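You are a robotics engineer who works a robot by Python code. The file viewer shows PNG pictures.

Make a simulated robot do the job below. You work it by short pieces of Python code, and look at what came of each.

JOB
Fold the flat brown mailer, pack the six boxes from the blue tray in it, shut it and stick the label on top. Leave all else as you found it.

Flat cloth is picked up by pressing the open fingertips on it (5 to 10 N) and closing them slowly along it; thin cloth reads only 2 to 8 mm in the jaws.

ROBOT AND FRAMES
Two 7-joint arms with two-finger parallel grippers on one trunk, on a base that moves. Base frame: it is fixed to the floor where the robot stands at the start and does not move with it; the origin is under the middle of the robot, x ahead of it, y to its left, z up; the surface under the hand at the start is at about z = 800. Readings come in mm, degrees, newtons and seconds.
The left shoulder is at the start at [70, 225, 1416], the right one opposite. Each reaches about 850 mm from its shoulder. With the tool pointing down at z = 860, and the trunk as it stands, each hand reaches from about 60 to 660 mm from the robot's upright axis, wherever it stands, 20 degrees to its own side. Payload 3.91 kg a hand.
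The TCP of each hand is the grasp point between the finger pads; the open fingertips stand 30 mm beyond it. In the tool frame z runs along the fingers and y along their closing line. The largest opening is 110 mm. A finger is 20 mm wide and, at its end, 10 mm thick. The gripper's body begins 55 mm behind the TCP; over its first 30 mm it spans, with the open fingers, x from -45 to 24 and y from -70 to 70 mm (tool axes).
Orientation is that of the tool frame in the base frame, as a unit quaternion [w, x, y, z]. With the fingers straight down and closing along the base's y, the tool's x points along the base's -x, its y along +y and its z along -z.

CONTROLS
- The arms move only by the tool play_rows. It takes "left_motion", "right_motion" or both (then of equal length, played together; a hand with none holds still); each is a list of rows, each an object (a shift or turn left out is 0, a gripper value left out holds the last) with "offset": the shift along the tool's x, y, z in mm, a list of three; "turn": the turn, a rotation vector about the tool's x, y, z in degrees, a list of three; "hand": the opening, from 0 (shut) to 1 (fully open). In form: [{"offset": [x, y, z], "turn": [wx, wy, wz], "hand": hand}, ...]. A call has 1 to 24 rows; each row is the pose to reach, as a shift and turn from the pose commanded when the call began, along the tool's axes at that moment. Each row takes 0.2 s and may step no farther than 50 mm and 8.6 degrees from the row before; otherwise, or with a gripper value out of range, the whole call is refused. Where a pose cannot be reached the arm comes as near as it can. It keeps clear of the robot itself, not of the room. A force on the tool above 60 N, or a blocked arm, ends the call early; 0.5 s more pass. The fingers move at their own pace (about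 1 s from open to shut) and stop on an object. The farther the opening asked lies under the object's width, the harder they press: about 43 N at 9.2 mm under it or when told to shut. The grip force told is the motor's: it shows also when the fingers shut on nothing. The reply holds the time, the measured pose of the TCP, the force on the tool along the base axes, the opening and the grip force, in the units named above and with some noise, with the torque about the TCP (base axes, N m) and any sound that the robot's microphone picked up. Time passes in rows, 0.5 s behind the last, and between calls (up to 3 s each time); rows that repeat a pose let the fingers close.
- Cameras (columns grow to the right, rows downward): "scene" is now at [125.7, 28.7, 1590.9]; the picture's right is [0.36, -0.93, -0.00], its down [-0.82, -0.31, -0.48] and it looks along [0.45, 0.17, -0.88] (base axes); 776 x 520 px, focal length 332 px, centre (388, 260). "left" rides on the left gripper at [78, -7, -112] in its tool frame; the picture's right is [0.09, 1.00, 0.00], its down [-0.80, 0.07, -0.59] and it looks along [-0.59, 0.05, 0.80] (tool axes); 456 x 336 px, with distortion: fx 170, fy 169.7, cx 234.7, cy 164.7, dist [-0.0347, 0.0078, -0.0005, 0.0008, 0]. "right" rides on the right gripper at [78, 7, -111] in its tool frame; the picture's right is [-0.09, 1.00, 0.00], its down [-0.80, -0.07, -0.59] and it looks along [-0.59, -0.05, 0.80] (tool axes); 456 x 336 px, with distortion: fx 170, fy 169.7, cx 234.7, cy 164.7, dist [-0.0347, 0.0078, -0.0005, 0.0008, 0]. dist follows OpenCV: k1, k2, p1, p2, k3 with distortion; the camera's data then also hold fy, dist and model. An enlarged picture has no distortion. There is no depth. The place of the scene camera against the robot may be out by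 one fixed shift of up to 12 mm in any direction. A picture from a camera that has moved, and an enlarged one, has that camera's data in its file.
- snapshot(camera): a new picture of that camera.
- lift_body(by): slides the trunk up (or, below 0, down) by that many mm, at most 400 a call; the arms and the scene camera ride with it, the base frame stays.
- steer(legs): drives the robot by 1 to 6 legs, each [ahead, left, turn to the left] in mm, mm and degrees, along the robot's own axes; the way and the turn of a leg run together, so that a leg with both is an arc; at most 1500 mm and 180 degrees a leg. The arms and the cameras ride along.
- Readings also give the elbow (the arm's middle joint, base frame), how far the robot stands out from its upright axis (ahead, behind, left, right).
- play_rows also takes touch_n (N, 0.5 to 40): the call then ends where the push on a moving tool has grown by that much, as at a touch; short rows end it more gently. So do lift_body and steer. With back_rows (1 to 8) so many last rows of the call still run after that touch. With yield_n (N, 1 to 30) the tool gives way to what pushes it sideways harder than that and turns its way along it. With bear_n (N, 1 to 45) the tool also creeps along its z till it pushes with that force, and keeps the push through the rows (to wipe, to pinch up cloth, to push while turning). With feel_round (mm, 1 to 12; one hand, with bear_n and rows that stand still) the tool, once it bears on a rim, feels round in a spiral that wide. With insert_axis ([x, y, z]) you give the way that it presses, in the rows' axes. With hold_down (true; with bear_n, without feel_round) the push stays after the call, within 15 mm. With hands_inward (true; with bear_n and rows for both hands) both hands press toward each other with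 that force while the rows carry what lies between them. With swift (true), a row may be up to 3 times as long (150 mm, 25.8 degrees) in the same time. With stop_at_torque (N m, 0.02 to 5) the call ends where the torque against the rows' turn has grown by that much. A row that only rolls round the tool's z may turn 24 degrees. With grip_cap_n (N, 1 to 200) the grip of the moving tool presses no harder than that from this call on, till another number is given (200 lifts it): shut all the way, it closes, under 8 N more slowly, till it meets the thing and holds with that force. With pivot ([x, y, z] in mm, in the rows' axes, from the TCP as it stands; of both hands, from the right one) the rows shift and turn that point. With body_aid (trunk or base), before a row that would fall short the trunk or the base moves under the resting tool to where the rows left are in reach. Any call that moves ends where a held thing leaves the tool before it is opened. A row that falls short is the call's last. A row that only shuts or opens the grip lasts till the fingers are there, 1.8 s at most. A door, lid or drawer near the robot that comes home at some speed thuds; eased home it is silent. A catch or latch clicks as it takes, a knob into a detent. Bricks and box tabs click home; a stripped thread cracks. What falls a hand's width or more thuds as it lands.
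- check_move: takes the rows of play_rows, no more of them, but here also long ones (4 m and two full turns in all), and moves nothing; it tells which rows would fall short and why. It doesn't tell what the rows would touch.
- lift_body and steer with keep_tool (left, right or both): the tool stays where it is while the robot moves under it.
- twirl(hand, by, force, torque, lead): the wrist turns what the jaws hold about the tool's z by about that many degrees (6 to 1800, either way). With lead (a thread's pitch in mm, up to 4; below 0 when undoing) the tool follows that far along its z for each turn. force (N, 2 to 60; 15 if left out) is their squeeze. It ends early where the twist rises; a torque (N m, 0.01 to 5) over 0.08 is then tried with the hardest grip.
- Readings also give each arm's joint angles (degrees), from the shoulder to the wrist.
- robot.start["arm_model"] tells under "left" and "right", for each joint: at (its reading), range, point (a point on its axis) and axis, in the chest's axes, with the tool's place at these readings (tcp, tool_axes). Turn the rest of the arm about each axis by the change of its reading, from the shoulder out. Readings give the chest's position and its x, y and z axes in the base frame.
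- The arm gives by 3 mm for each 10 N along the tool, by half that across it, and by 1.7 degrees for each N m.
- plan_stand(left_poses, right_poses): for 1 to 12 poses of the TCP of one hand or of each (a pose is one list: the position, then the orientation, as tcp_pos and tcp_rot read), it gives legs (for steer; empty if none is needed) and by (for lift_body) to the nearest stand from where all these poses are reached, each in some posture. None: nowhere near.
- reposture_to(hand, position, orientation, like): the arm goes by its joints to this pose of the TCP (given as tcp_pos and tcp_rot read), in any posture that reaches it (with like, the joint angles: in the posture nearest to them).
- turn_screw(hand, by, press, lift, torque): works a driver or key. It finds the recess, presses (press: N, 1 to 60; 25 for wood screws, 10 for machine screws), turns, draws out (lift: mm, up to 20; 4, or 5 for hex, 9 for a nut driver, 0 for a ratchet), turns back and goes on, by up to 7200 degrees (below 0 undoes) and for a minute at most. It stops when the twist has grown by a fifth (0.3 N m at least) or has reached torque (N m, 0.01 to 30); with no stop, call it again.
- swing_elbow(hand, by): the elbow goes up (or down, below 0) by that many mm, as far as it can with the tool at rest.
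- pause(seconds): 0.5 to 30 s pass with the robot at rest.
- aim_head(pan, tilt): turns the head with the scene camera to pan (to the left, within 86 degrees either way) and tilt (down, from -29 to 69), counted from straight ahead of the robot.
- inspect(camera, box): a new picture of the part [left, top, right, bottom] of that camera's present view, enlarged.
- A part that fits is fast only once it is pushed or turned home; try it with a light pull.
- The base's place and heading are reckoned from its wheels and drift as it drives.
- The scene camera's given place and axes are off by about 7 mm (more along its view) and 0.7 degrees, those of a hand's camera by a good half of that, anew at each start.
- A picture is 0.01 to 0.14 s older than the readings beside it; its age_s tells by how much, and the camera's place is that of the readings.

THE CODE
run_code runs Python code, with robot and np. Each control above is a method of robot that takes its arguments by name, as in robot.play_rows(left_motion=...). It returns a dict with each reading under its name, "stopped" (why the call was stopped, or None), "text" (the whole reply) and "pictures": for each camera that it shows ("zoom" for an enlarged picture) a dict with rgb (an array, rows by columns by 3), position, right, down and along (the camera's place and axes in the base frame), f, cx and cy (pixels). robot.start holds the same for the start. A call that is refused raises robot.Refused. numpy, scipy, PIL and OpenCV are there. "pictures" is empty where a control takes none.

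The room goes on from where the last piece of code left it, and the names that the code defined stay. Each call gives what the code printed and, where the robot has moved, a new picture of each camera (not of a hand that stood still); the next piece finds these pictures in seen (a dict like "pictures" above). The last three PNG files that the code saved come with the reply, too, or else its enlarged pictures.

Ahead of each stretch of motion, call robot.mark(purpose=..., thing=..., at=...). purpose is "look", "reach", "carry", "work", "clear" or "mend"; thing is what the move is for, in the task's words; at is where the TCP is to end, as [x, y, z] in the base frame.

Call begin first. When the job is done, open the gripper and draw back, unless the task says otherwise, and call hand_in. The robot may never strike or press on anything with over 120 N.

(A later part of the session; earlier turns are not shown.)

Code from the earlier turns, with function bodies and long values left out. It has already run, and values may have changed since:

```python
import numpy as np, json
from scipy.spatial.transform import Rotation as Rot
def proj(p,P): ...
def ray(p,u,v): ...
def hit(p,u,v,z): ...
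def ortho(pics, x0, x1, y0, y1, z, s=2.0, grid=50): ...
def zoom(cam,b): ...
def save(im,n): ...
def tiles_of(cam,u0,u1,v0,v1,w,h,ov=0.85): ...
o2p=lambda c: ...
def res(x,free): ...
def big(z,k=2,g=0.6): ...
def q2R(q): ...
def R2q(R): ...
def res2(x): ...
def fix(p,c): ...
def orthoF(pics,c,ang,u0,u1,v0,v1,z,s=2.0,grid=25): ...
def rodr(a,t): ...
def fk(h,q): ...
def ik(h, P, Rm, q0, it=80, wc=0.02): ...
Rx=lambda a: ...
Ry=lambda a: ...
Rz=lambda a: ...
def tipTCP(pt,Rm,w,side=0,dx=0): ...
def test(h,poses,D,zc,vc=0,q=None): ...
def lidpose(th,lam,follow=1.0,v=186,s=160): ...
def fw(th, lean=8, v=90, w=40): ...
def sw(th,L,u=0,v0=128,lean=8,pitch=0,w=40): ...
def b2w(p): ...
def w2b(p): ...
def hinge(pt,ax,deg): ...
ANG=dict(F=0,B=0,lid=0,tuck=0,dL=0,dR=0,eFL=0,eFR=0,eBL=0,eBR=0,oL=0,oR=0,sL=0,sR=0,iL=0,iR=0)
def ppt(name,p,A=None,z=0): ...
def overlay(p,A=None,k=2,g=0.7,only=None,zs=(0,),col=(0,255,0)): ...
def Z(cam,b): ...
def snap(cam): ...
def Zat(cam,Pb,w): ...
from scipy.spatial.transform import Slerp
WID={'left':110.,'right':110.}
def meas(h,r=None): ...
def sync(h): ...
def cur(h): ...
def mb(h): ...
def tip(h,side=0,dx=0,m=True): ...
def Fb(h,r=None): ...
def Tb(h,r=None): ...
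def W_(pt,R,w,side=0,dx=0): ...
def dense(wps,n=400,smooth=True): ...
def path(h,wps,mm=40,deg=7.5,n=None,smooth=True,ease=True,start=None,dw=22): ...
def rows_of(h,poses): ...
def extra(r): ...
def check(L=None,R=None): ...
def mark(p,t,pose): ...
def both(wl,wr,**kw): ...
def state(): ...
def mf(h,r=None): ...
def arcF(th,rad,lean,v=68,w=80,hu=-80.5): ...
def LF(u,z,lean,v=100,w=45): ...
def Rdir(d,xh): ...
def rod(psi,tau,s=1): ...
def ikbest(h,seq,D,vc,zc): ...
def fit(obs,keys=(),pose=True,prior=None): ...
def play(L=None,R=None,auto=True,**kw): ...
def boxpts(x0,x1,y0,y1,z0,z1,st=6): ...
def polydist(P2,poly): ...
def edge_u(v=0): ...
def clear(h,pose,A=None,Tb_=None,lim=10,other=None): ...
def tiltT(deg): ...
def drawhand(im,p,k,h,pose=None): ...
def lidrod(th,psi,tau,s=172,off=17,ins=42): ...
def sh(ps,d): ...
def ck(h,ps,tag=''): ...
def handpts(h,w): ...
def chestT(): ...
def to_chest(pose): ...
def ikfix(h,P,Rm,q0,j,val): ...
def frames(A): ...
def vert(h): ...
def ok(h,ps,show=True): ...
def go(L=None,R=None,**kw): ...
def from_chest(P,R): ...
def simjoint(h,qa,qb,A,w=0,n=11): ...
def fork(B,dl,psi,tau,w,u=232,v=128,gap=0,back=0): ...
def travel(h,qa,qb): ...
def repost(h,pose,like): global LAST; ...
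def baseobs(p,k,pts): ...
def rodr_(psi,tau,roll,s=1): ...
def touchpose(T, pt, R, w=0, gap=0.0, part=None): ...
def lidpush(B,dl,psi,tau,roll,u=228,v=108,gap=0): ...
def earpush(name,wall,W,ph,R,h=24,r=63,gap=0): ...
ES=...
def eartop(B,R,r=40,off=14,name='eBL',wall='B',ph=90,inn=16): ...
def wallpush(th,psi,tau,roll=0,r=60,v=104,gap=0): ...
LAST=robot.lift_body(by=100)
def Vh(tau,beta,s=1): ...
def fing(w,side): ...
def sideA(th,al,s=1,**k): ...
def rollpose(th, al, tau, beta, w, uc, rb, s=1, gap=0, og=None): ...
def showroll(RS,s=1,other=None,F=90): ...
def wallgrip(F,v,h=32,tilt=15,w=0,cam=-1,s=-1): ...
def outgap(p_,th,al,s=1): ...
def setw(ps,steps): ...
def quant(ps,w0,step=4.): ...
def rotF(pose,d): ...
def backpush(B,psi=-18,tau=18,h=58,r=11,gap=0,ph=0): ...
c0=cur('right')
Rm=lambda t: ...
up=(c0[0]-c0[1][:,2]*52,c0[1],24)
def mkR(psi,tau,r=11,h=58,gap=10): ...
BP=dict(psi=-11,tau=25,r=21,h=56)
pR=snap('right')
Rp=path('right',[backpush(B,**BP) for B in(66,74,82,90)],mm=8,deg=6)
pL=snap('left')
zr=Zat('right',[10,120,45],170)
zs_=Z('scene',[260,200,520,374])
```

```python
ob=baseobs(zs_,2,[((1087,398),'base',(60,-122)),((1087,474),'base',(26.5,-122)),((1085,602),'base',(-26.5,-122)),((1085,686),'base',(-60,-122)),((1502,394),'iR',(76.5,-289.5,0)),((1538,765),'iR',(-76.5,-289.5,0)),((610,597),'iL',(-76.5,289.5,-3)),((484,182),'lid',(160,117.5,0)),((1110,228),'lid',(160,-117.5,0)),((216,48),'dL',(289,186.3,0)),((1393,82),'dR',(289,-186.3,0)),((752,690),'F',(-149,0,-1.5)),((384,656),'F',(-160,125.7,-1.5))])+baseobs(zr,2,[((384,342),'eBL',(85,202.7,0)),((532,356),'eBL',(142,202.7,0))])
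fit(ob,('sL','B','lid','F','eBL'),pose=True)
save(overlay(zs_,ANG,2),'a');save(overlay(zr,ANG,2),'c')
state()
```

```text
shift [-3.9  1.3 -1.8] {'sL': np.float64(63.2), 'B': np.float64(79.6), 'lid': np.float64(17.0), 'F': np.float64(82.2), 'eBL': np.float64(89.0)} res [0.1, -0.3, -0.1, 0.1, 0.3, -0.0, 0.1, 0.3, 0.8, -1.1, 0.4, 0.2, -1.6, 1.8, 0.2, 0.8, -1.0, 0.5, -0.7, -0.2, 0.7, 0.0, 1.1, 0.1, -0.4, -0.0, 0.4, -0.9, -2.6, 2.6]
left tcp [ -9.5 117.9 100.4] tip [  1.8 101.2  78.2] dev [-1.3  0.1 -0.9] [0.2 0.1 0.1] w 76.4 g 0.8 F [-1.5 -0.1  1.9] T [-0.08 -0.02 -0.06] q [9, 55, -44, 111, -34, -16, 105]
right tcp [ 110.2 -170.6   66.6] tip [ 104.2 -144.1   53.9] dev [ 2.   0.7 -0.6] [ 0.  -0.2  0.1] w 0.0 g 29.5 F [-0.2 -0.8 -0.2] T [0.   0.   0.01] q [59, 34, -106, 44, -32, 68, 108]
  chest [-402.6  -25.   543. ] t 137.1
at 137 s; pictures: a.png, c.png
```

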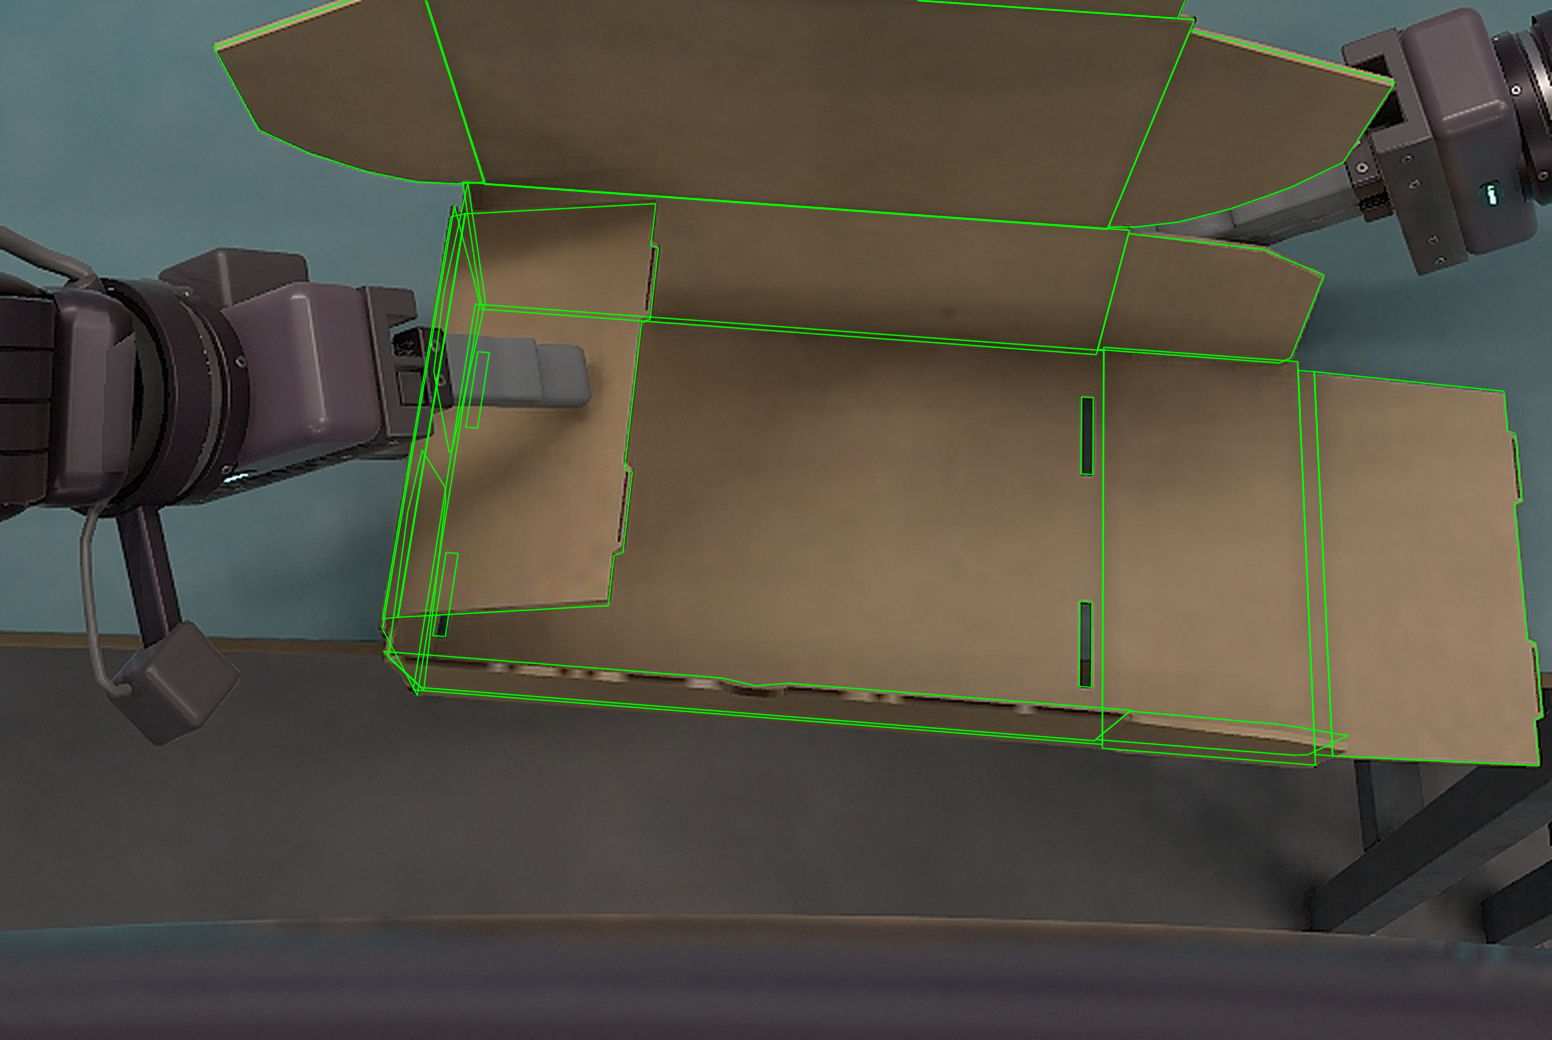

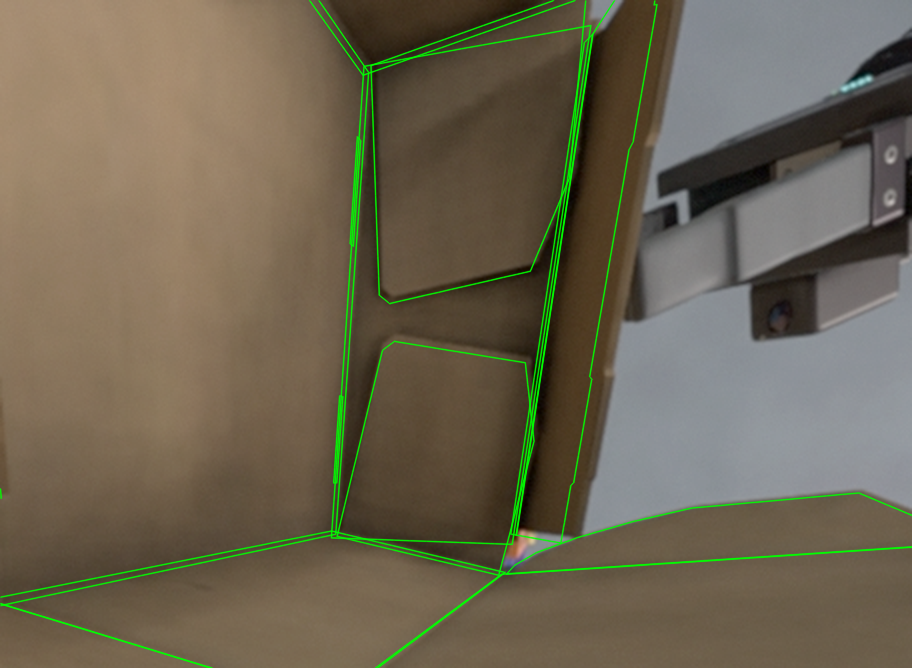

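```python
def rollpose2(th,a1,a2,tau,beta,w,uc,rb,s=1,og=None):
    global sideA
    old=sideA;n='L' if s>0 else 'R'
    sideA=lambda t,a,s_=1,**k:dict(ANG,**{'o'+n:t,'s'+n:a1,'i'+n:a2},**k)
    try:return rollpose(th,a1+a2,tau,beta,w,uc,rb,s,og=og)
    finally:sideA=old
RS3=[(90,68,24,63,20,76,-3,57),(90,70,42,74,19,70,-2,57),(90,70,62,85,18,56,0,56),(90,70,78,90,16,40,0,53)]
ws=[rollpose2(*a,og=0.5) for a in RS3]
for p_ in ws:print(round(p_[2],1),(p_[0]+p_[1]@[0,-p_[2]/2,30]).round(),(p_[0]+p_[1]@[0,p_[2]/2,30]).round())
Lp=quant(path('left',ws,mm=10,deg=4,dw=4.2),WID['left'],3.4)
print(len(Lp),[round(p_[2]) for p_ in Lp])
mark('work','left inner wall of the mailer',Lp[-1])
go(Lp,None,auto=False,touch_n=16)
ANG.update(oL=90,sL=70,iL=78)
pL=snap('left');save(overlay(pL,ANG,3),'b')
zr=Zat('right',[10,120,45],170);save(big(zr,2,.6),'c')
zs_=Z('scene',[260,200,520,374]);save(overlay(zs_,ANG,2),'a')
```

```text
73.0 [ 6. 67. 82.] [  6. 132.  49.]
64.0 [ 7. 70. 62.] [  7. 131.  45.]
52.6 [ 0. 78. 44.] [  0. 131.  40.]
38.7 [-0. 92. 36.] [ -0. 130.  36.]
13 [76, 76, 76, 71, 71, 65, 61, 57, 53, 49, 45, 45, 39]
  >> left joints allow a turn about the tool's z of: [330.0, -190.0] | stopped in row 10 (left hand): the force on the tool changed by as much as was asked; the commanded pose now lies on the row's line, as far along as the tool got
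STOPPED stopped in row 10 (left hand): the force on the tool changed by as much as was asked; the commanded pose now lies on the row's line, as far along as the tool got
left tcp [ -4.9 106.5  78.1] tip [  4.8 102.7  50. ] dev [0. 0. 0.] [0. 0. 0.] w 50.4 g 6.1 F [0.1 1.5 0.1] T [-0.19 -0.01  0.06] q [21, 40, -53, 108, -54, -53, 110]
right tcp [ 110.1 -171.3   66.4] tip [ 104.1 -144.8   53.7] dev [ 1.9 -0.  -0.8] [ 0.  -0.2  0.1] w 0.0 g 30.1 F [-0.4  0.9  0.3] T [-0.    0.01  0.  ] q [59, 34, -106, 44, -32, 68, 108]
  chest [-402.   -25.   542.9] t 139.8
at 140 s; pictures: scene, left, b.png, c.png, a.png
```

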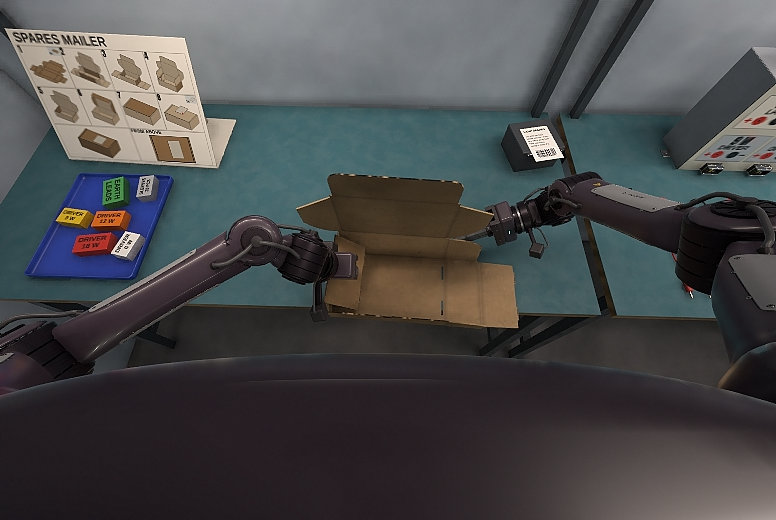

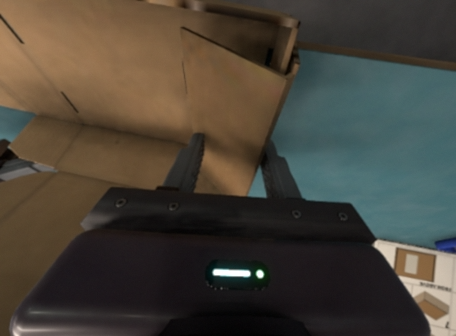

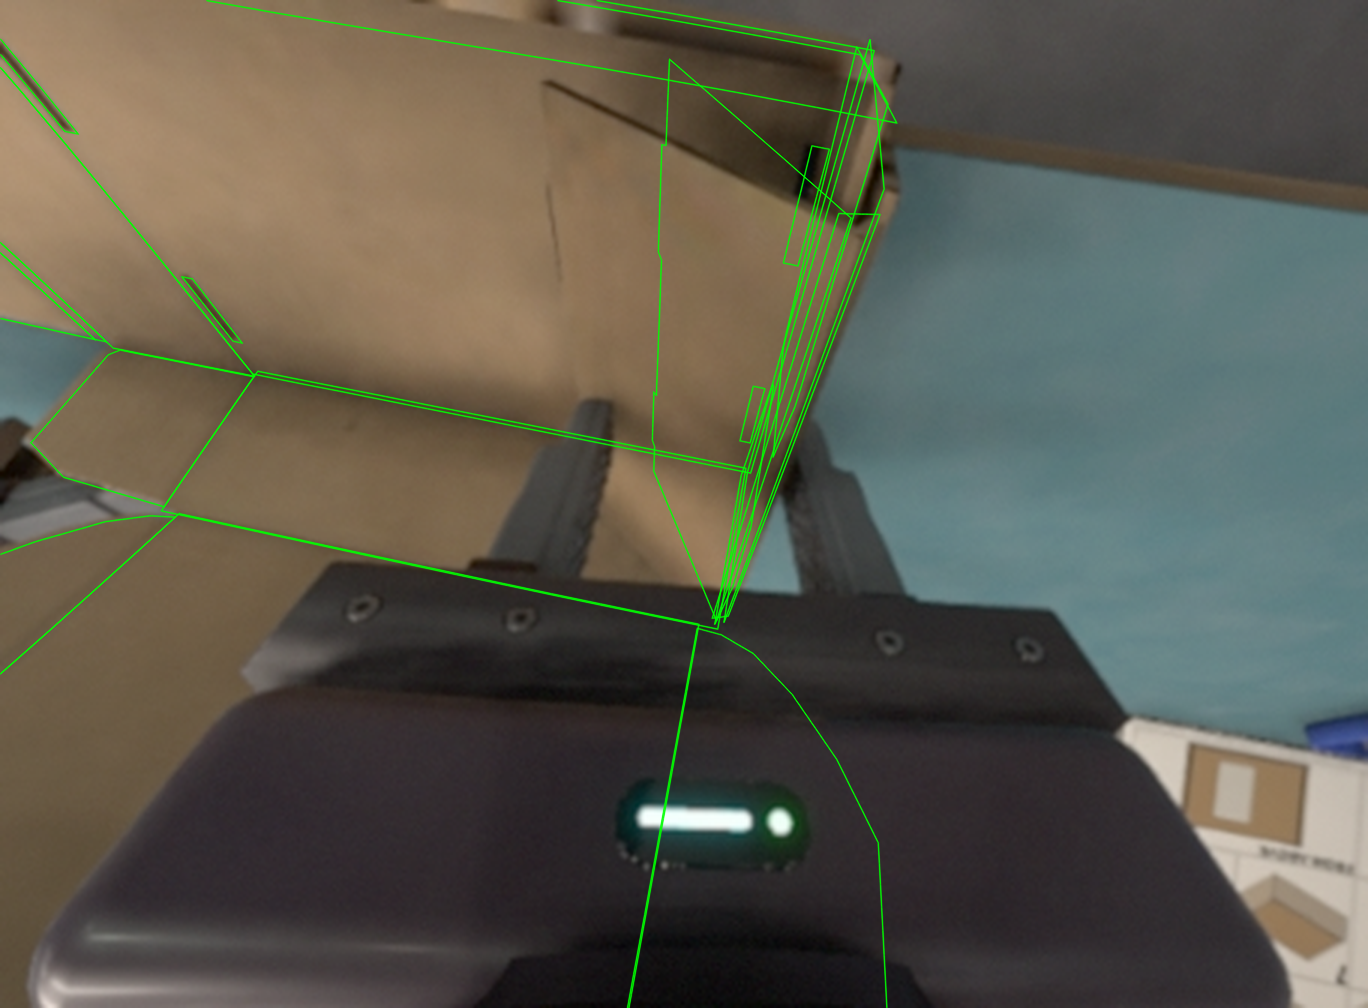

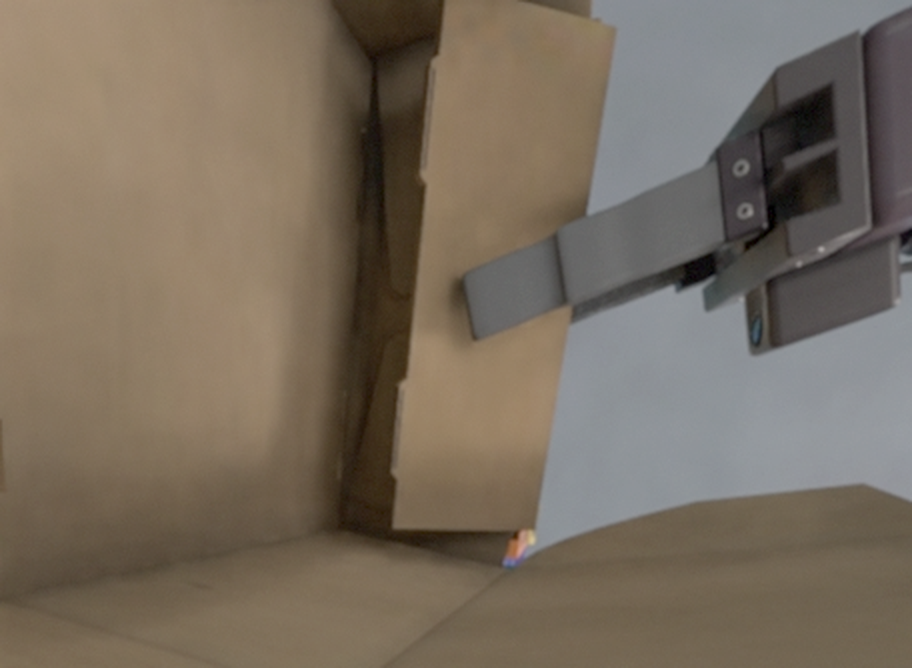

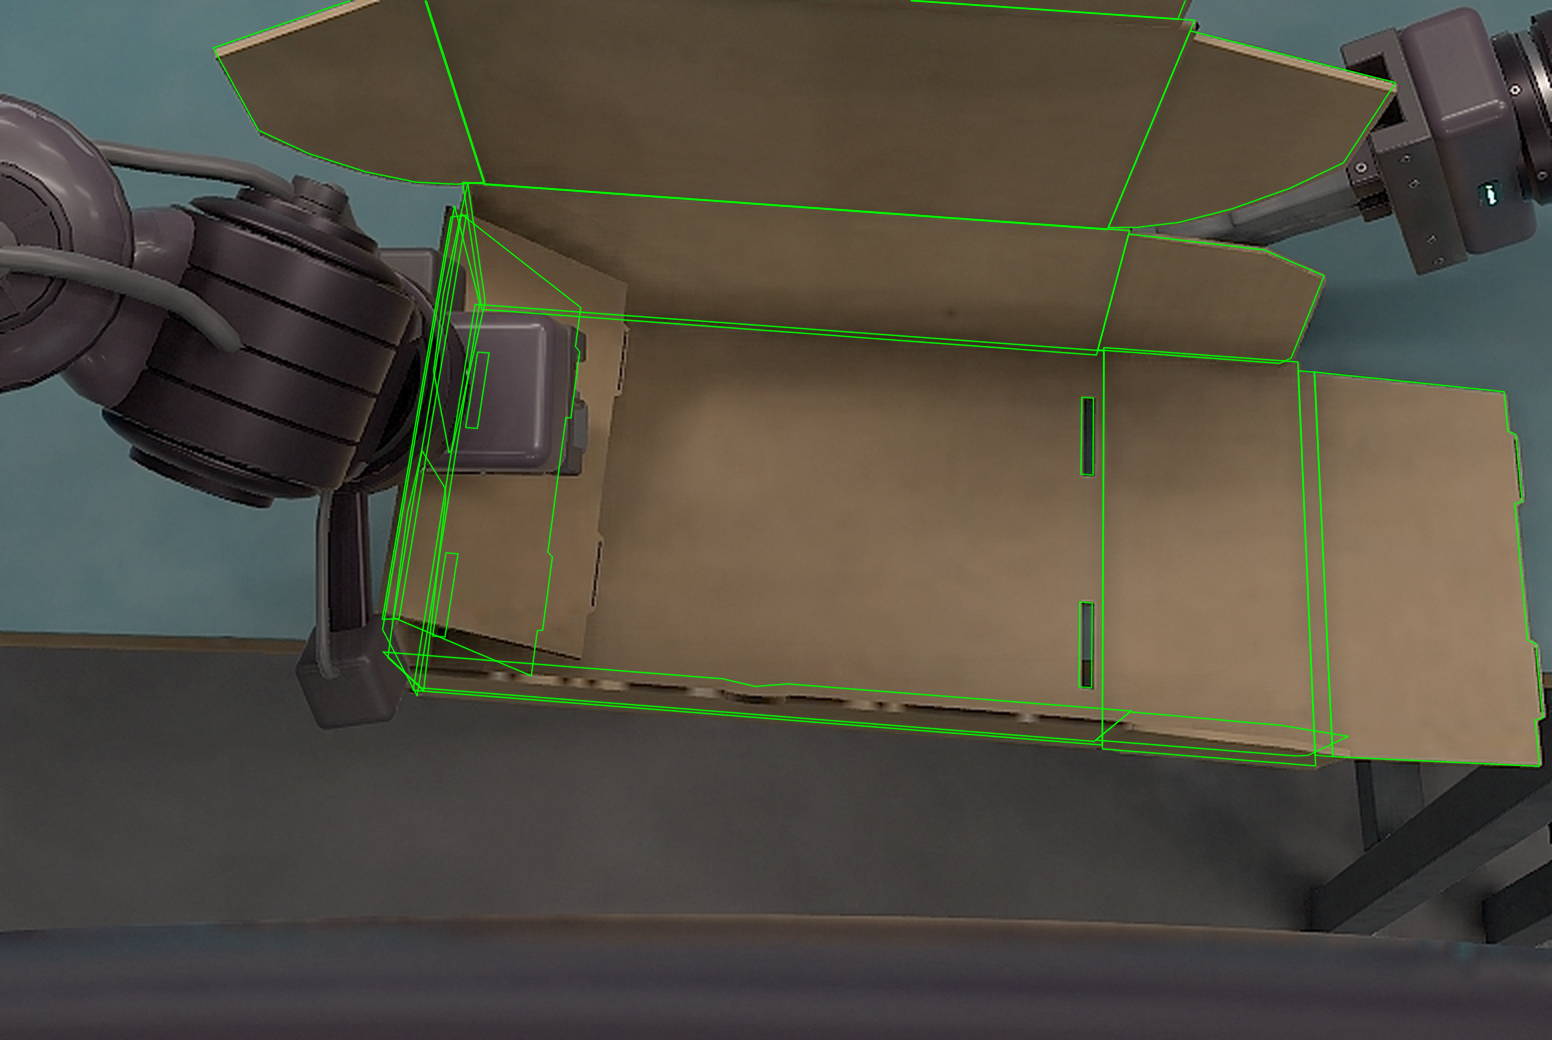

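```python
print(LAST['text'][:1500])
zl=Zat('left',[-78,124,76],90);save(big(zl,2,.6),'b')
zr2=Zat('right',[0,124,15],110);save(big(zr2,2,.45),'c')
zs2=Zat('scene',[70,124,76],50);save(big(zs2,2,.6),'a')
```

```text
clock: 139.8
left_tcp_pos: [502.8, 367.5, 880.5]
left_tcp_rot: [0.15, 0.152, 0.972, -0.095]
left_contact_force: [0.6, 1.4, 0.1]
left_torque: [-0.18, 0.05, 0.06]
left_gripper_width: 50.4
left_grip_force: 6.1
left_joint angles: [21.0, 40.3, -52.9, 107.8, -54.1, -53.3, 110.5]
left_elbow: [350.4, 726.0, 1126.5]
right_tcp_pos: [517.7, 67.1, 868.8]
right_tcp_rot: [0.033, 0.049, 0.842, 0.536]
right_contact_force: [-0.1, 1.0, 0.3]
right_torque: [0.0, 0.01, 0.0]
right_gripper_width: 0.0
right_grip_force: 30.1
right_joint angles: [59.4, 34.2, -105.7, 44.4, -32.2, 67.8, 108.1]
right_elbow: [256.1, -62.3, 1208.6]
left joints allow a turn about the tool's z of: [330.0, -190.0]
trunk travel left (down, up): [-841.0, 99.0]
robot x, y, heading: [79.7, 378.2, -15.3]
stands out: [584.0, 265.0, 485.0, 448.0]
chest position: [84.6, 377.2, 1345.3]
chest axes: [[0.9634, -0.2679, -0.0038], [0.2679, 0.9634, 0.0001], [0.0036, -0.0012, 1.0]]
head pan, tilt: [-0.1, 64.0]
stopped in row 10 (left hand): the force on the tool changed by as much as was asked; the commanded pose now lies on the row's line, as far along as the tool got
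at 140 s; pictures: b.png, c.png, a.png
```

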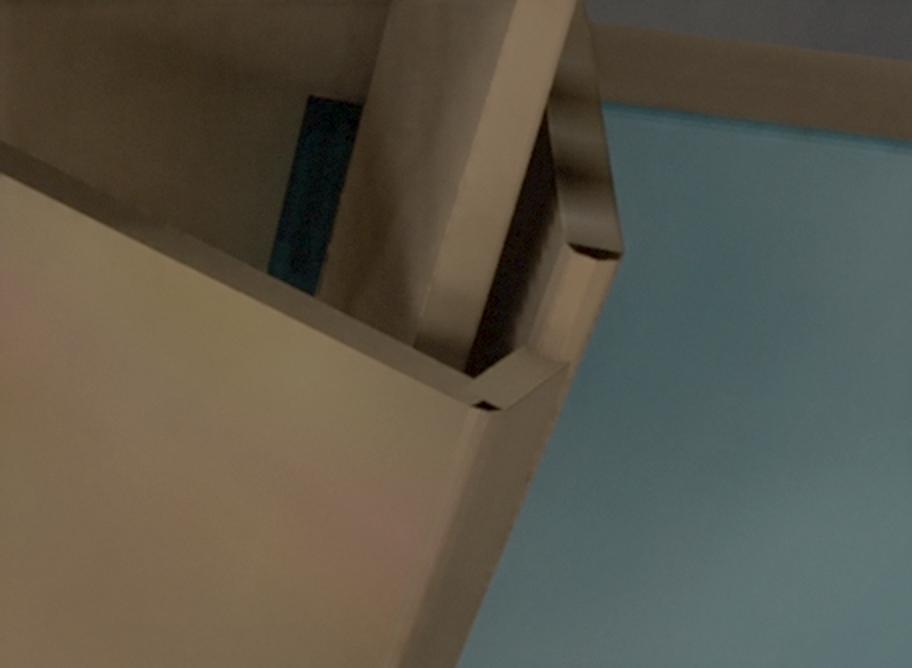

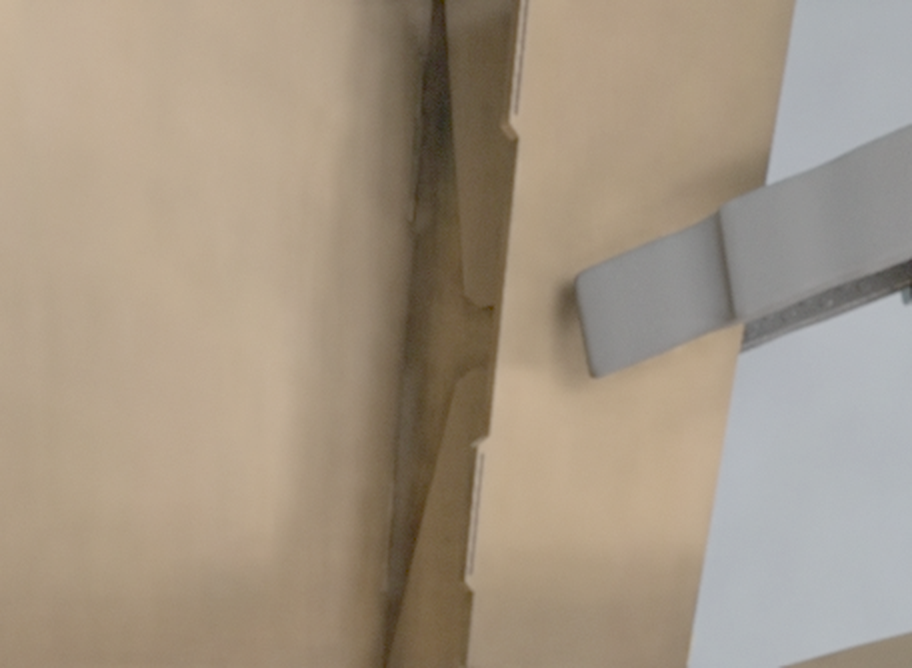

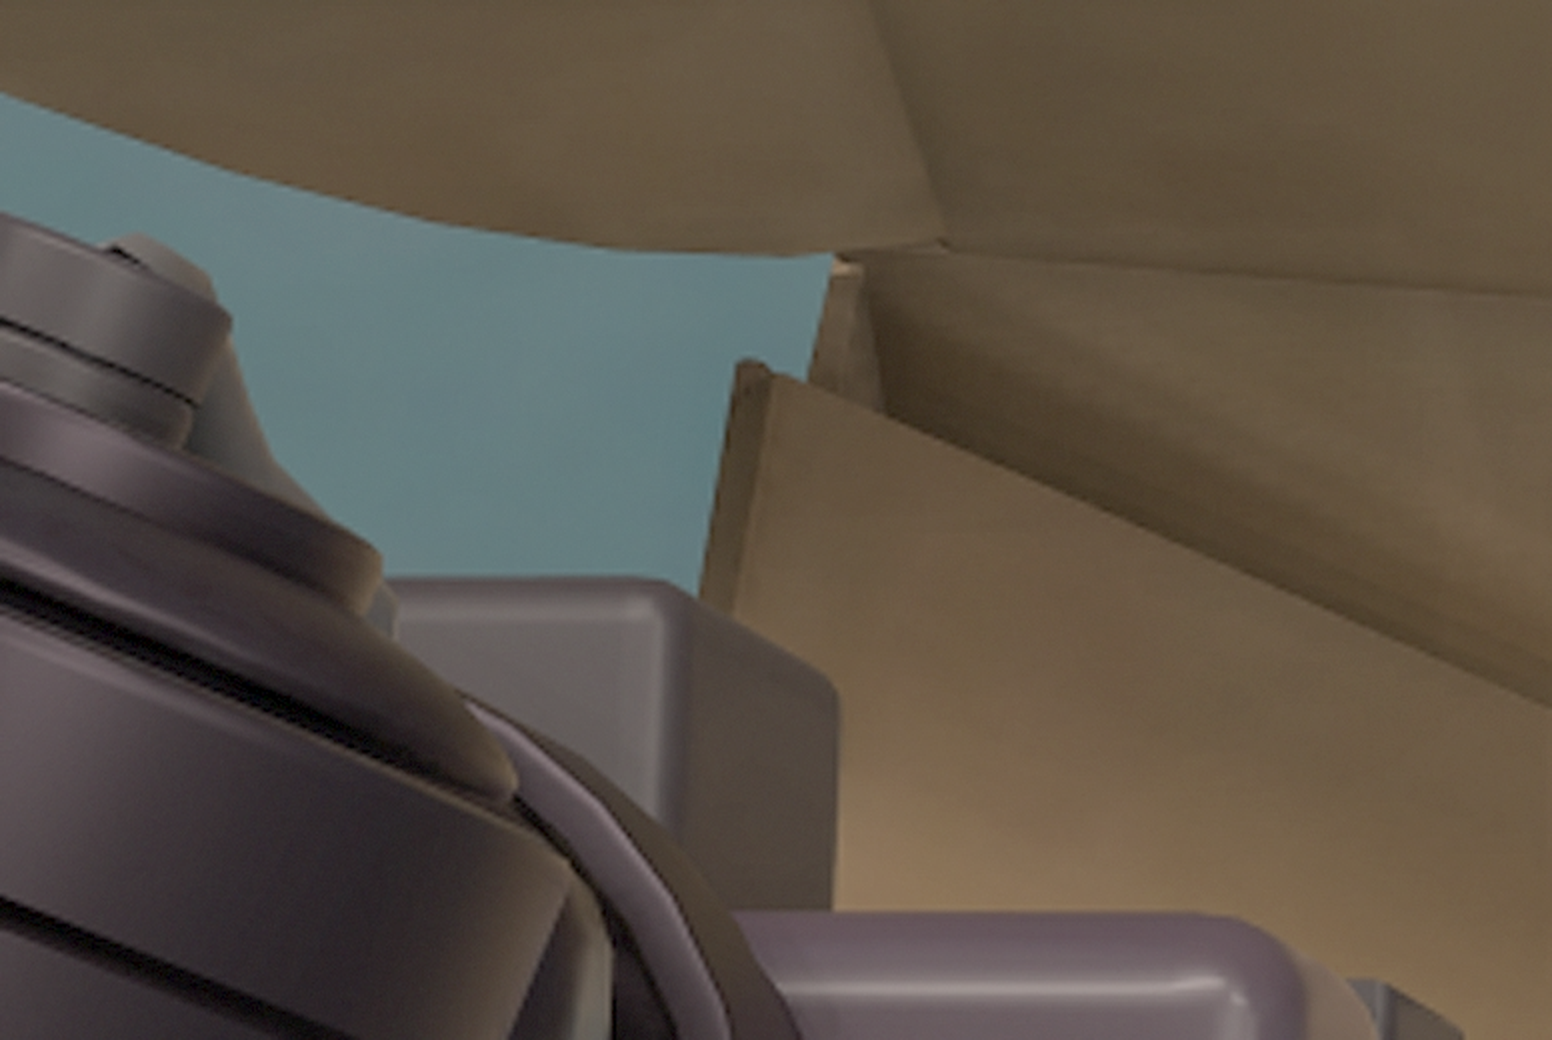

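```python
ANG.update(F=78.5,B=80,oL=88.5,sL=40,iL=83,eBL=90,eFL=90)
sync('right');cl=cur('left')
Rp=path('right',[backpush(B,**BP) for B in(85,91.5)],n=5,ease=False)
Rp=[cur('right')]+Rp
Lp=[(cl[0]+[0,0,-1.8],cl[1],cl[2])]*len(Rp)
mark('work','back wall of the mailer',Rp[-1])
go(Lp+[Lp[-1]],Rp+[Rp[-1]],auto=False)
print(mf('left'),mf('right'))
ANG.update(B=90)
zr=Zat('right',[10,120,45],170);save(overlay(zr,ANG,2),'c')
zs_=Z('scene',[260,200,520,374]);save(overlay(zs_,ANG,2),'a')
zl=Zat('left',[-78,124,76],90);save(big(zl,2,.6),'b')
```

```text
>> left joints allow a turn about the tool's z of: [330.0, -190.0] | right joints allow a turn about the tool's z of: [100.0, -360.0]
left tcp [ -4.4 105.7  76.4] tip [  5.3 101.8  48.3] dev [ 0.5 -0.9  0.1] [ 0.   0.1 -0.2] w 51.4 g 2.5 F [1.1 0.9 2.5] T [-0.07 -0.   -0.07] q [21, 40, -53, 107, -54, -53, 110]
right tcp [  97.2 -174.    67.4] tip [  92.1 -147.3   54.7] dev [ 0.1 -0.6 -0.1] [-0.  -0.1 -0.1] w 0.0 g 29.7 F [ 1.4 -1.1  0.5] T [0.02 0.02 0.01] q [58, 39, -102, 51, -33, 63, 108]
  chest [-402.3  -25.3  543.9] t 141.2
None None
at 141 s; pictures: scene, right, c.png, a.png, b.png
```

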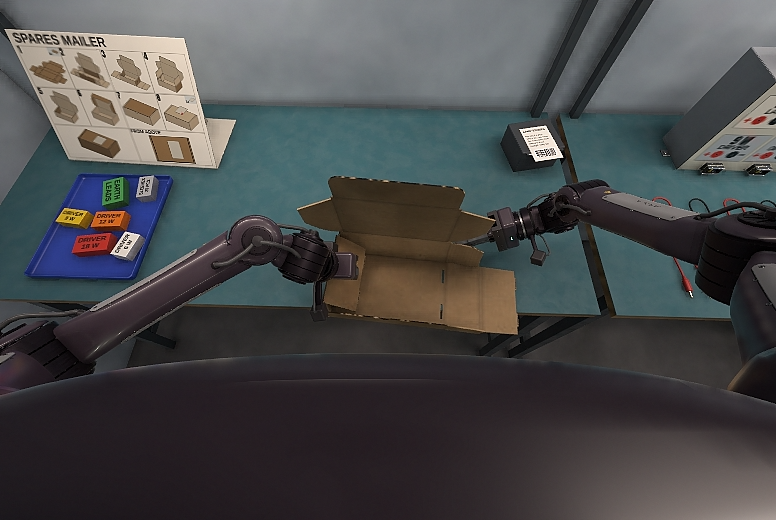

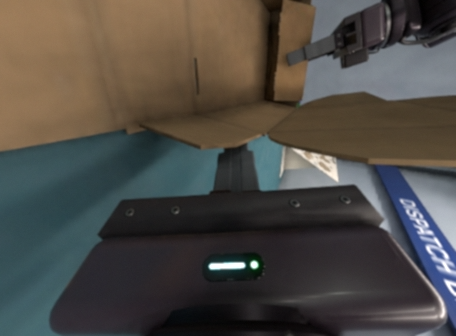

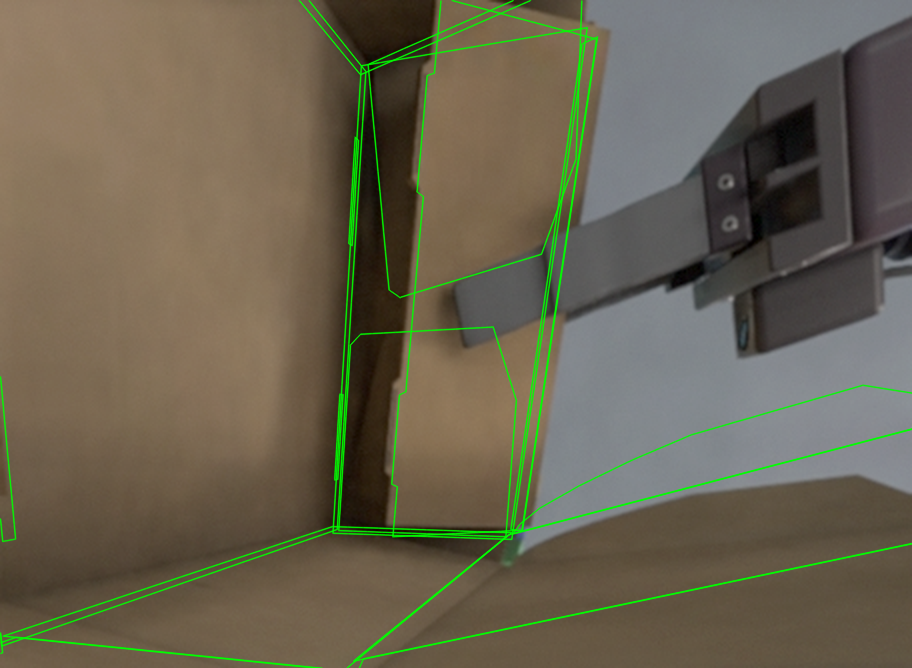

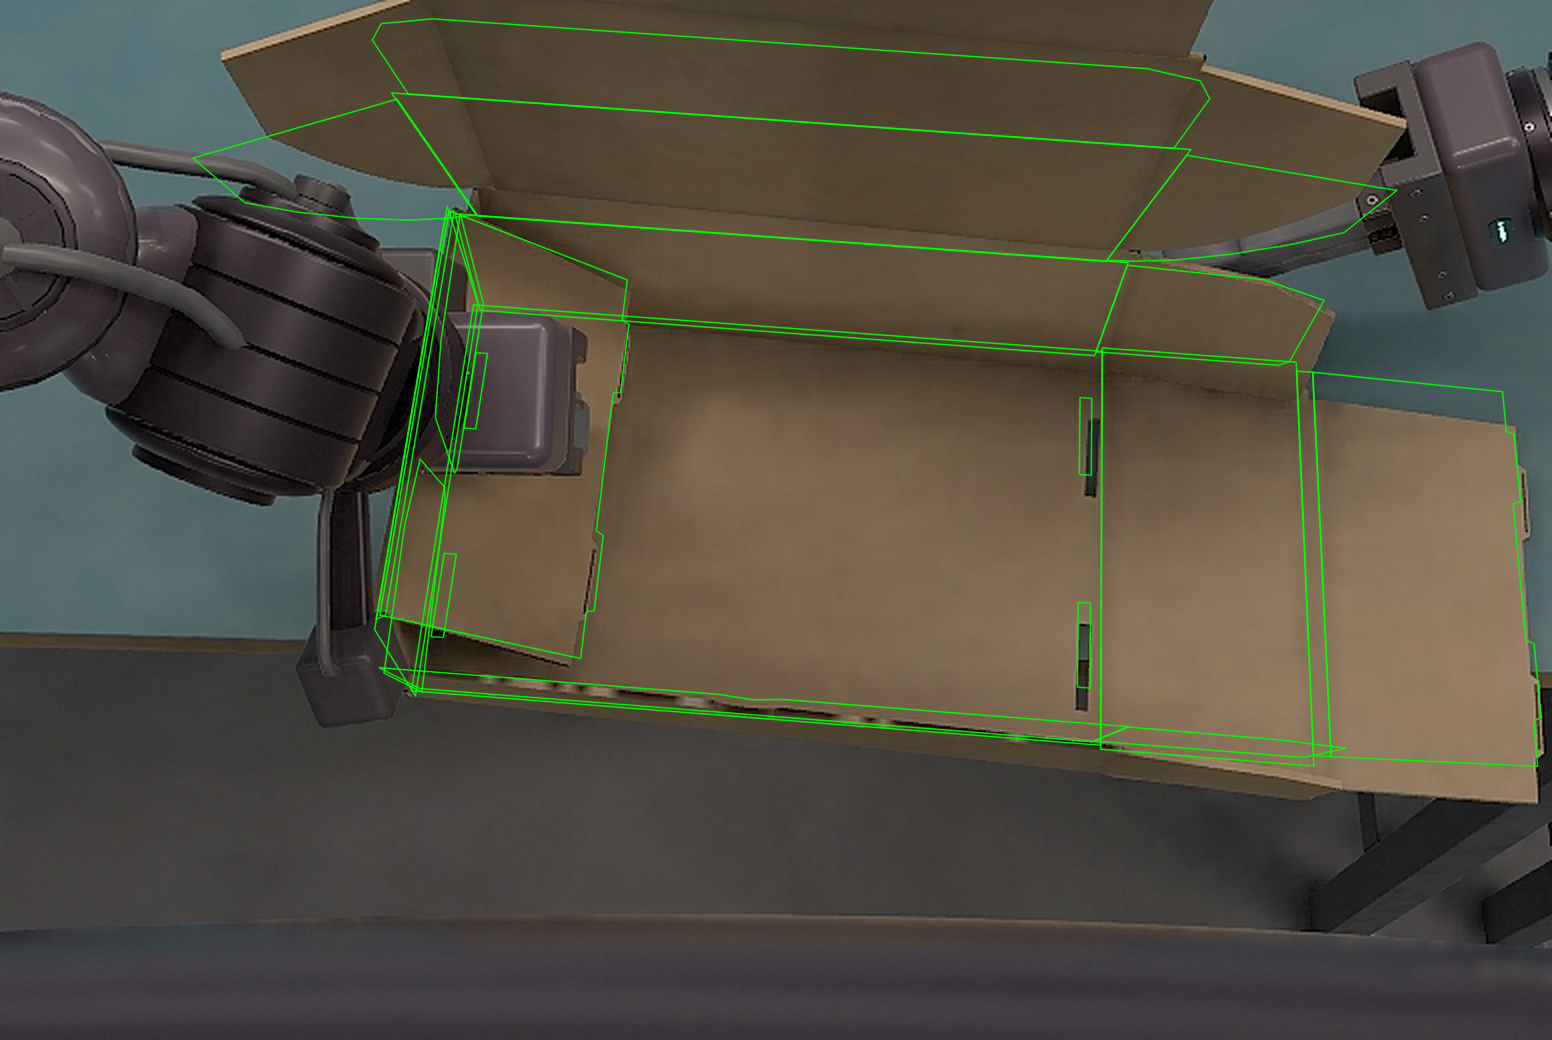

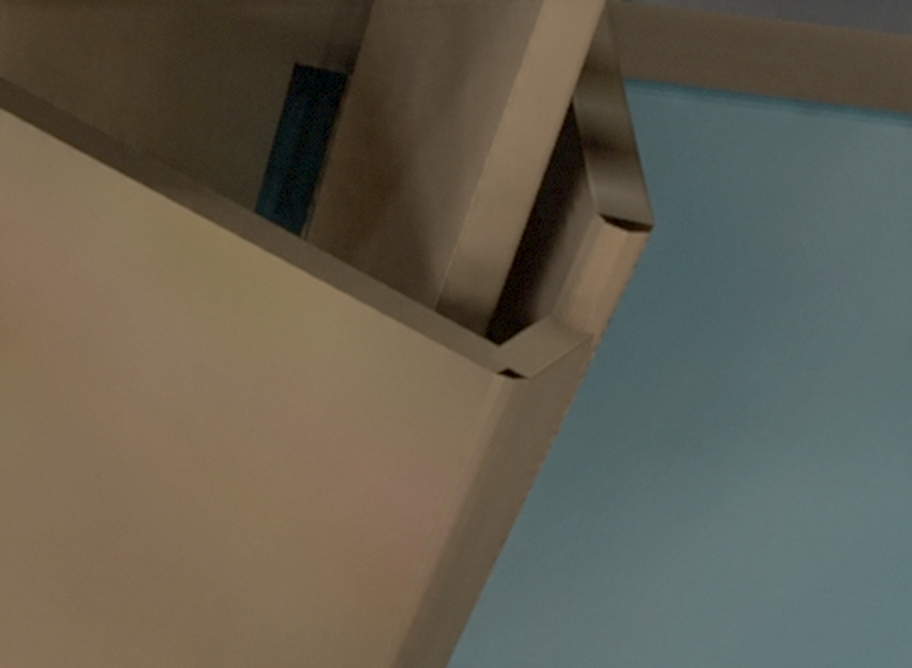

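```python
ANG.update(B=80)
ob=baseobs(zs_,2,[((1094,419),'base',(60,-122)),((1091,496),'base',(26.5,-122)),((1084,625),'base',(-26.5,-122)),((1082,709),'base',(-60,-122)),((1516,427),'iR',(76.5,-289.5,0)),((1537,802),'iR',(-76.5,-289.5,0)),((570,665),'iL',(-76.5,289.5,-3)),((492,189),'lid',(160,117.5,0)),((1113,251),'lid',(160,-117.5,0)),((222,55),'dL',(289,186.3,0)),((1404,123),'dR',(289,-186.3,0)),((755,711),'F',(-149,0,-1.5)),((1334,313),'eBR',(142,-202.7,0))])
fit(ob,('iL','B','lid','F','eBR'),pose=True)
save(overlay(zs_,ANG,2),'a');state()
print('edge',[round(edge_u(v),1) for v in(128,0,-128,-290)])
ESR=[(8,-8,26,44,58),(25,-3,28,36,63),(48,0,30,32,63),(72,3,30,30,63),(96,8,30,28,63),(120,14,31,26,63),(143,18,32,25,63),(161,21,33,25,63)]
es=[earpush('eBR','B',82,ph,rodr_(ps,ta,0,-1),h=h,r=r) for ph,ps,ta,h,r in ESR]
for a,p_ in zip(ESR,es):print(a,(p_[0]+p_[1][:,2]*30).round(),clear('right',p_,dict(ANG,B=82,eBR=a[0]),lim=14,other=cur('left')))
Rp=path('right',es,mm=17,deg=6);print(len(Rp),ok('right',Rp))
```

```text
shift [-4.8 -1.3 -1.8] {'iL': np.float64(88.3), 'B': np.float64(79.8), 'lid': np.float64(18.2), 'F': np.float64(80.6), 'eBR': np.float64(3.6)} res [-0.2, -0.3, -0.2, -0.1, 0.4, -0.3, -0.1, 0.3, -0.6, -1.2, 0.3, 0.6, 0.4, 1.1, 0.5, -0.1, 1.4, 0.0, -0.4, 0.4, 1.0, -0.4, -2.8, -0.3, 0.3, 0.0]
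left tcp [ -3.  106.9  76.4] tip [  6.8 103.4  48.3] dev [ 0.6 -0.9  0.1] [ 0.   0.1 -0.2] w 51.4 g 2.5 F [1.  0.9 2.5] T [-0.07 -0.01 -0.07] q [21, 40, -53, 107, -54, -53, 110]
right tcp [ 107.4 -169.3   67.4] tip [ 101.4 -142.8   54.7] dev [ 0.1 -0.6 -0.1] [-0.  -0.1 -0.1] w 0.0 g 29.7 F [ 1.4 -1.1  0.5] T [0.01 0.02 0.01] q [58, 39, -102, 51, -33, 63, 108]
  chest [-396.6  -36.5  543.9] t 141.2
edge [np.float64(-61.1), np.float64(-50.0), np.float64(-39.0), np.float64(-25.0)]
(8, -8, 26, 44, 58) [  93. -185.   41.] f+/eBR:0 f-/eBR:2 hands:261
(25, -3, 28, 36, 63) [  72. -189.   36.] f+/eBR:-0 f-/eBR:3 hands:259
(48, 0, 30, 32, 63) [  48. -177.   36.] f+/eBR:0 f-/eBR:5 hands:243
(72, 3, 30, 30, 63) [  29. -155.   36.] f+/eBR:0 f-/eBR:5 hands:218
(96, 8, 30, 28, 63) [  23. -126.   35.] f+/eBR:0 f-/eBR:5 hands:188
(120, 14, 31, 26, 63) [  27. -102.   32.] f+/eBR:-0 f-/eBR:4 hands:164
(143, 18, 32, 25, 63) [ 39. -82.  30.] f+/eBR:-0 f-/eBR:3 hands:146
(161, 21, 33, 25, 63) [ 54. -70.  28.] f+/eBR:0 f-/eBR:2 body/dR:13 hands:136
15 True
at 141 s; pictures: scene, a.png
```

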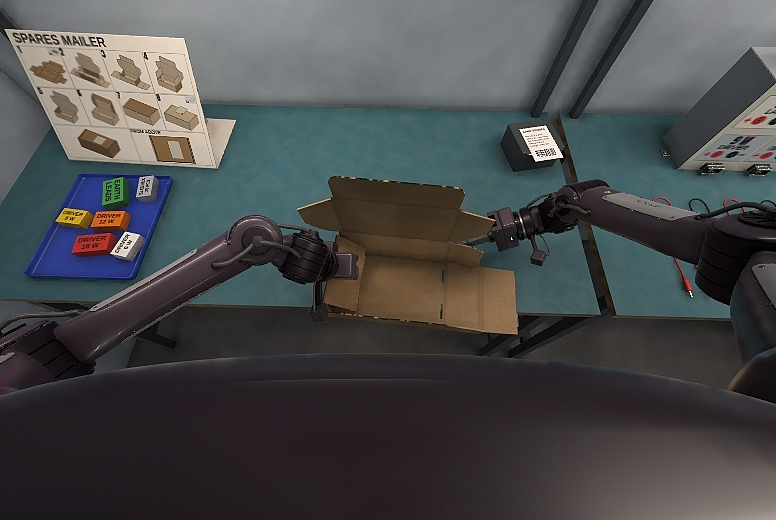

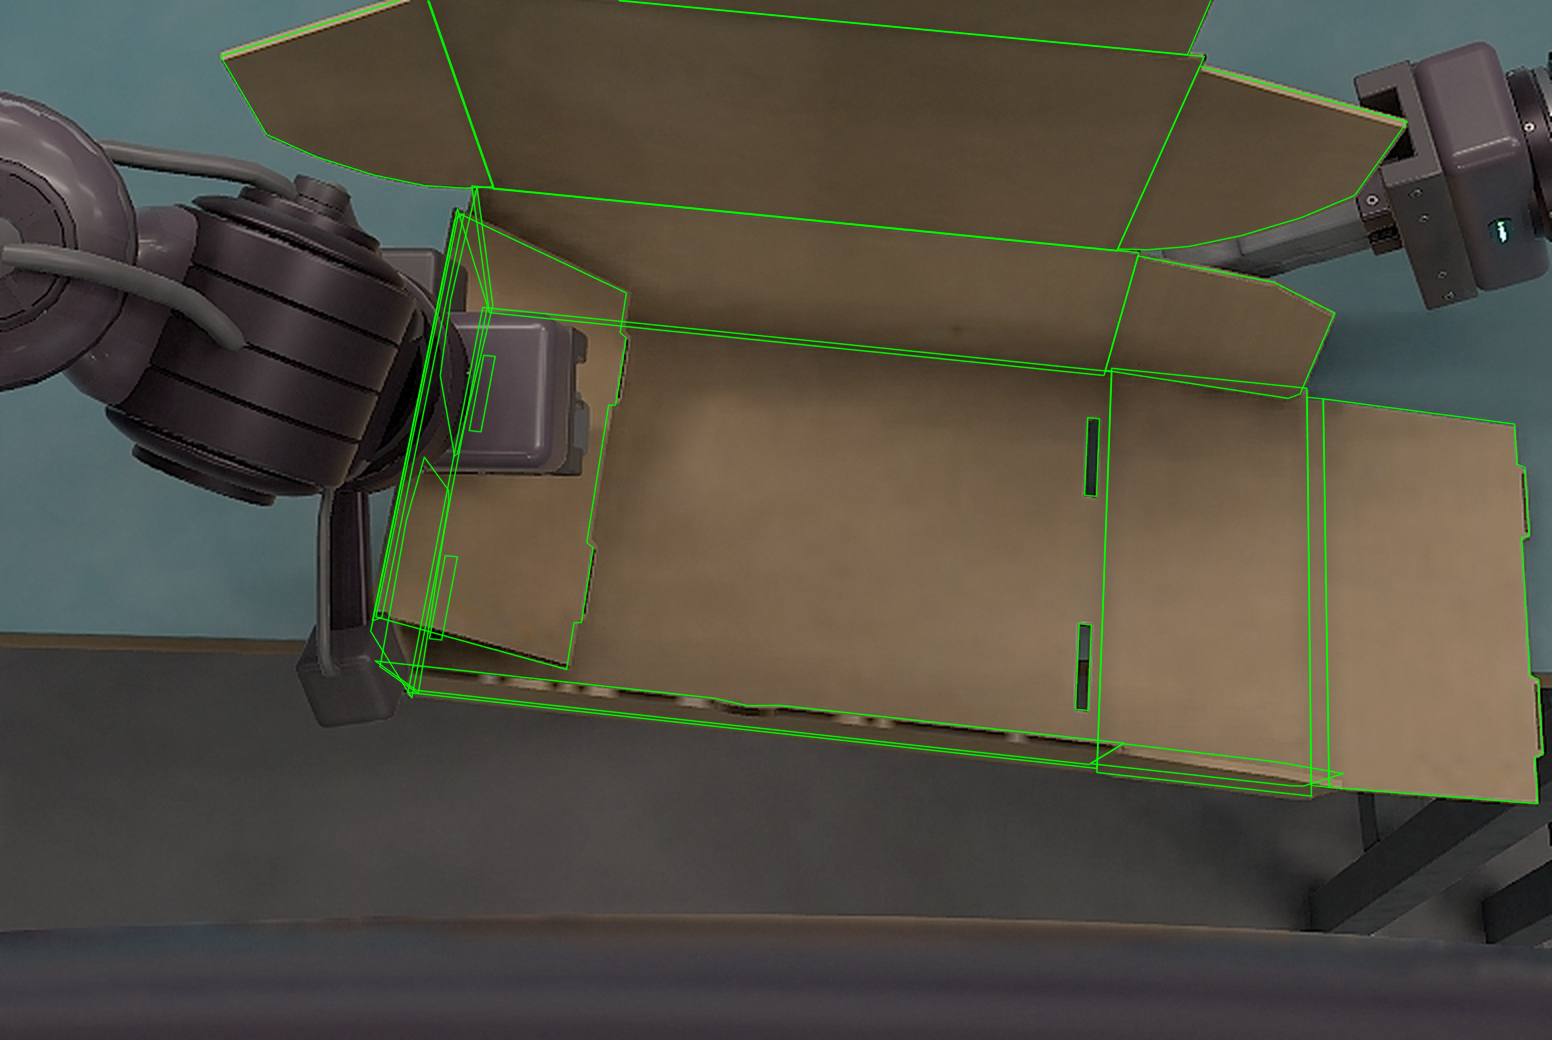

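```python
cl=cur('left')
Lp=[(cl[0]+[0,0.3*d,-d],cl[1],cl[2]) for d in(2,4,6,6,6)]
mark('work','left inner wall of the mailer',Lp[-1])
go(Lp,None,auto=False)
print([ (k,LAST[k]) for k in LAST if 'mean' in k or 'sound' in k or 'heard' in k])
zr=Zat('right',[10,120,45],170);save(overlay(zr,ANG,2),'c')
zs_=Z('scene',[260,200,520,374]);save(overlay(zs_,ANG,2),'a')
zl=Zat('left',[-78,124,76],90);save(big(zl,2,.6),'b')
```

```text
>> left joints allow a turn about the tool's z of: [330.0, -180.0] | stopped in row 4 (left hand): the held thing left the tool; the commanded pose is now the measured one
STOPPED stopped in row 4 (left hand): the held thing left the tool; the commanded pose is now the measured one
left tcp [ -2.3 107.6  73.5] tip [  7.5 103.8  45.4] dev [0. 0. 0.] [0. 0. 0.] w 51.4 g 2.6 F [ 0.6 -0.4  0.5] T [-0.06  0.03  0.03] q [21, 40, -53, 107, -53, -52, 109]
right tcp [ 107.5 -168.1   66.4] tip [ 101.5 -141.6   53.7] dev [ 0.2  0.7 -1.1] [ 0.  -0.  -0.1] w 0.0 g 30.1 F [ 0.1 -0.3  0. ] T [0.03 0.01 0.02] q [58, 39, -102, 51, -33, 63, 108]
  chest [-396.4  -36.1  543.8] t 142.5
[]
at 143 s; pictures: scene, left, c.png, a.png, b.png
```

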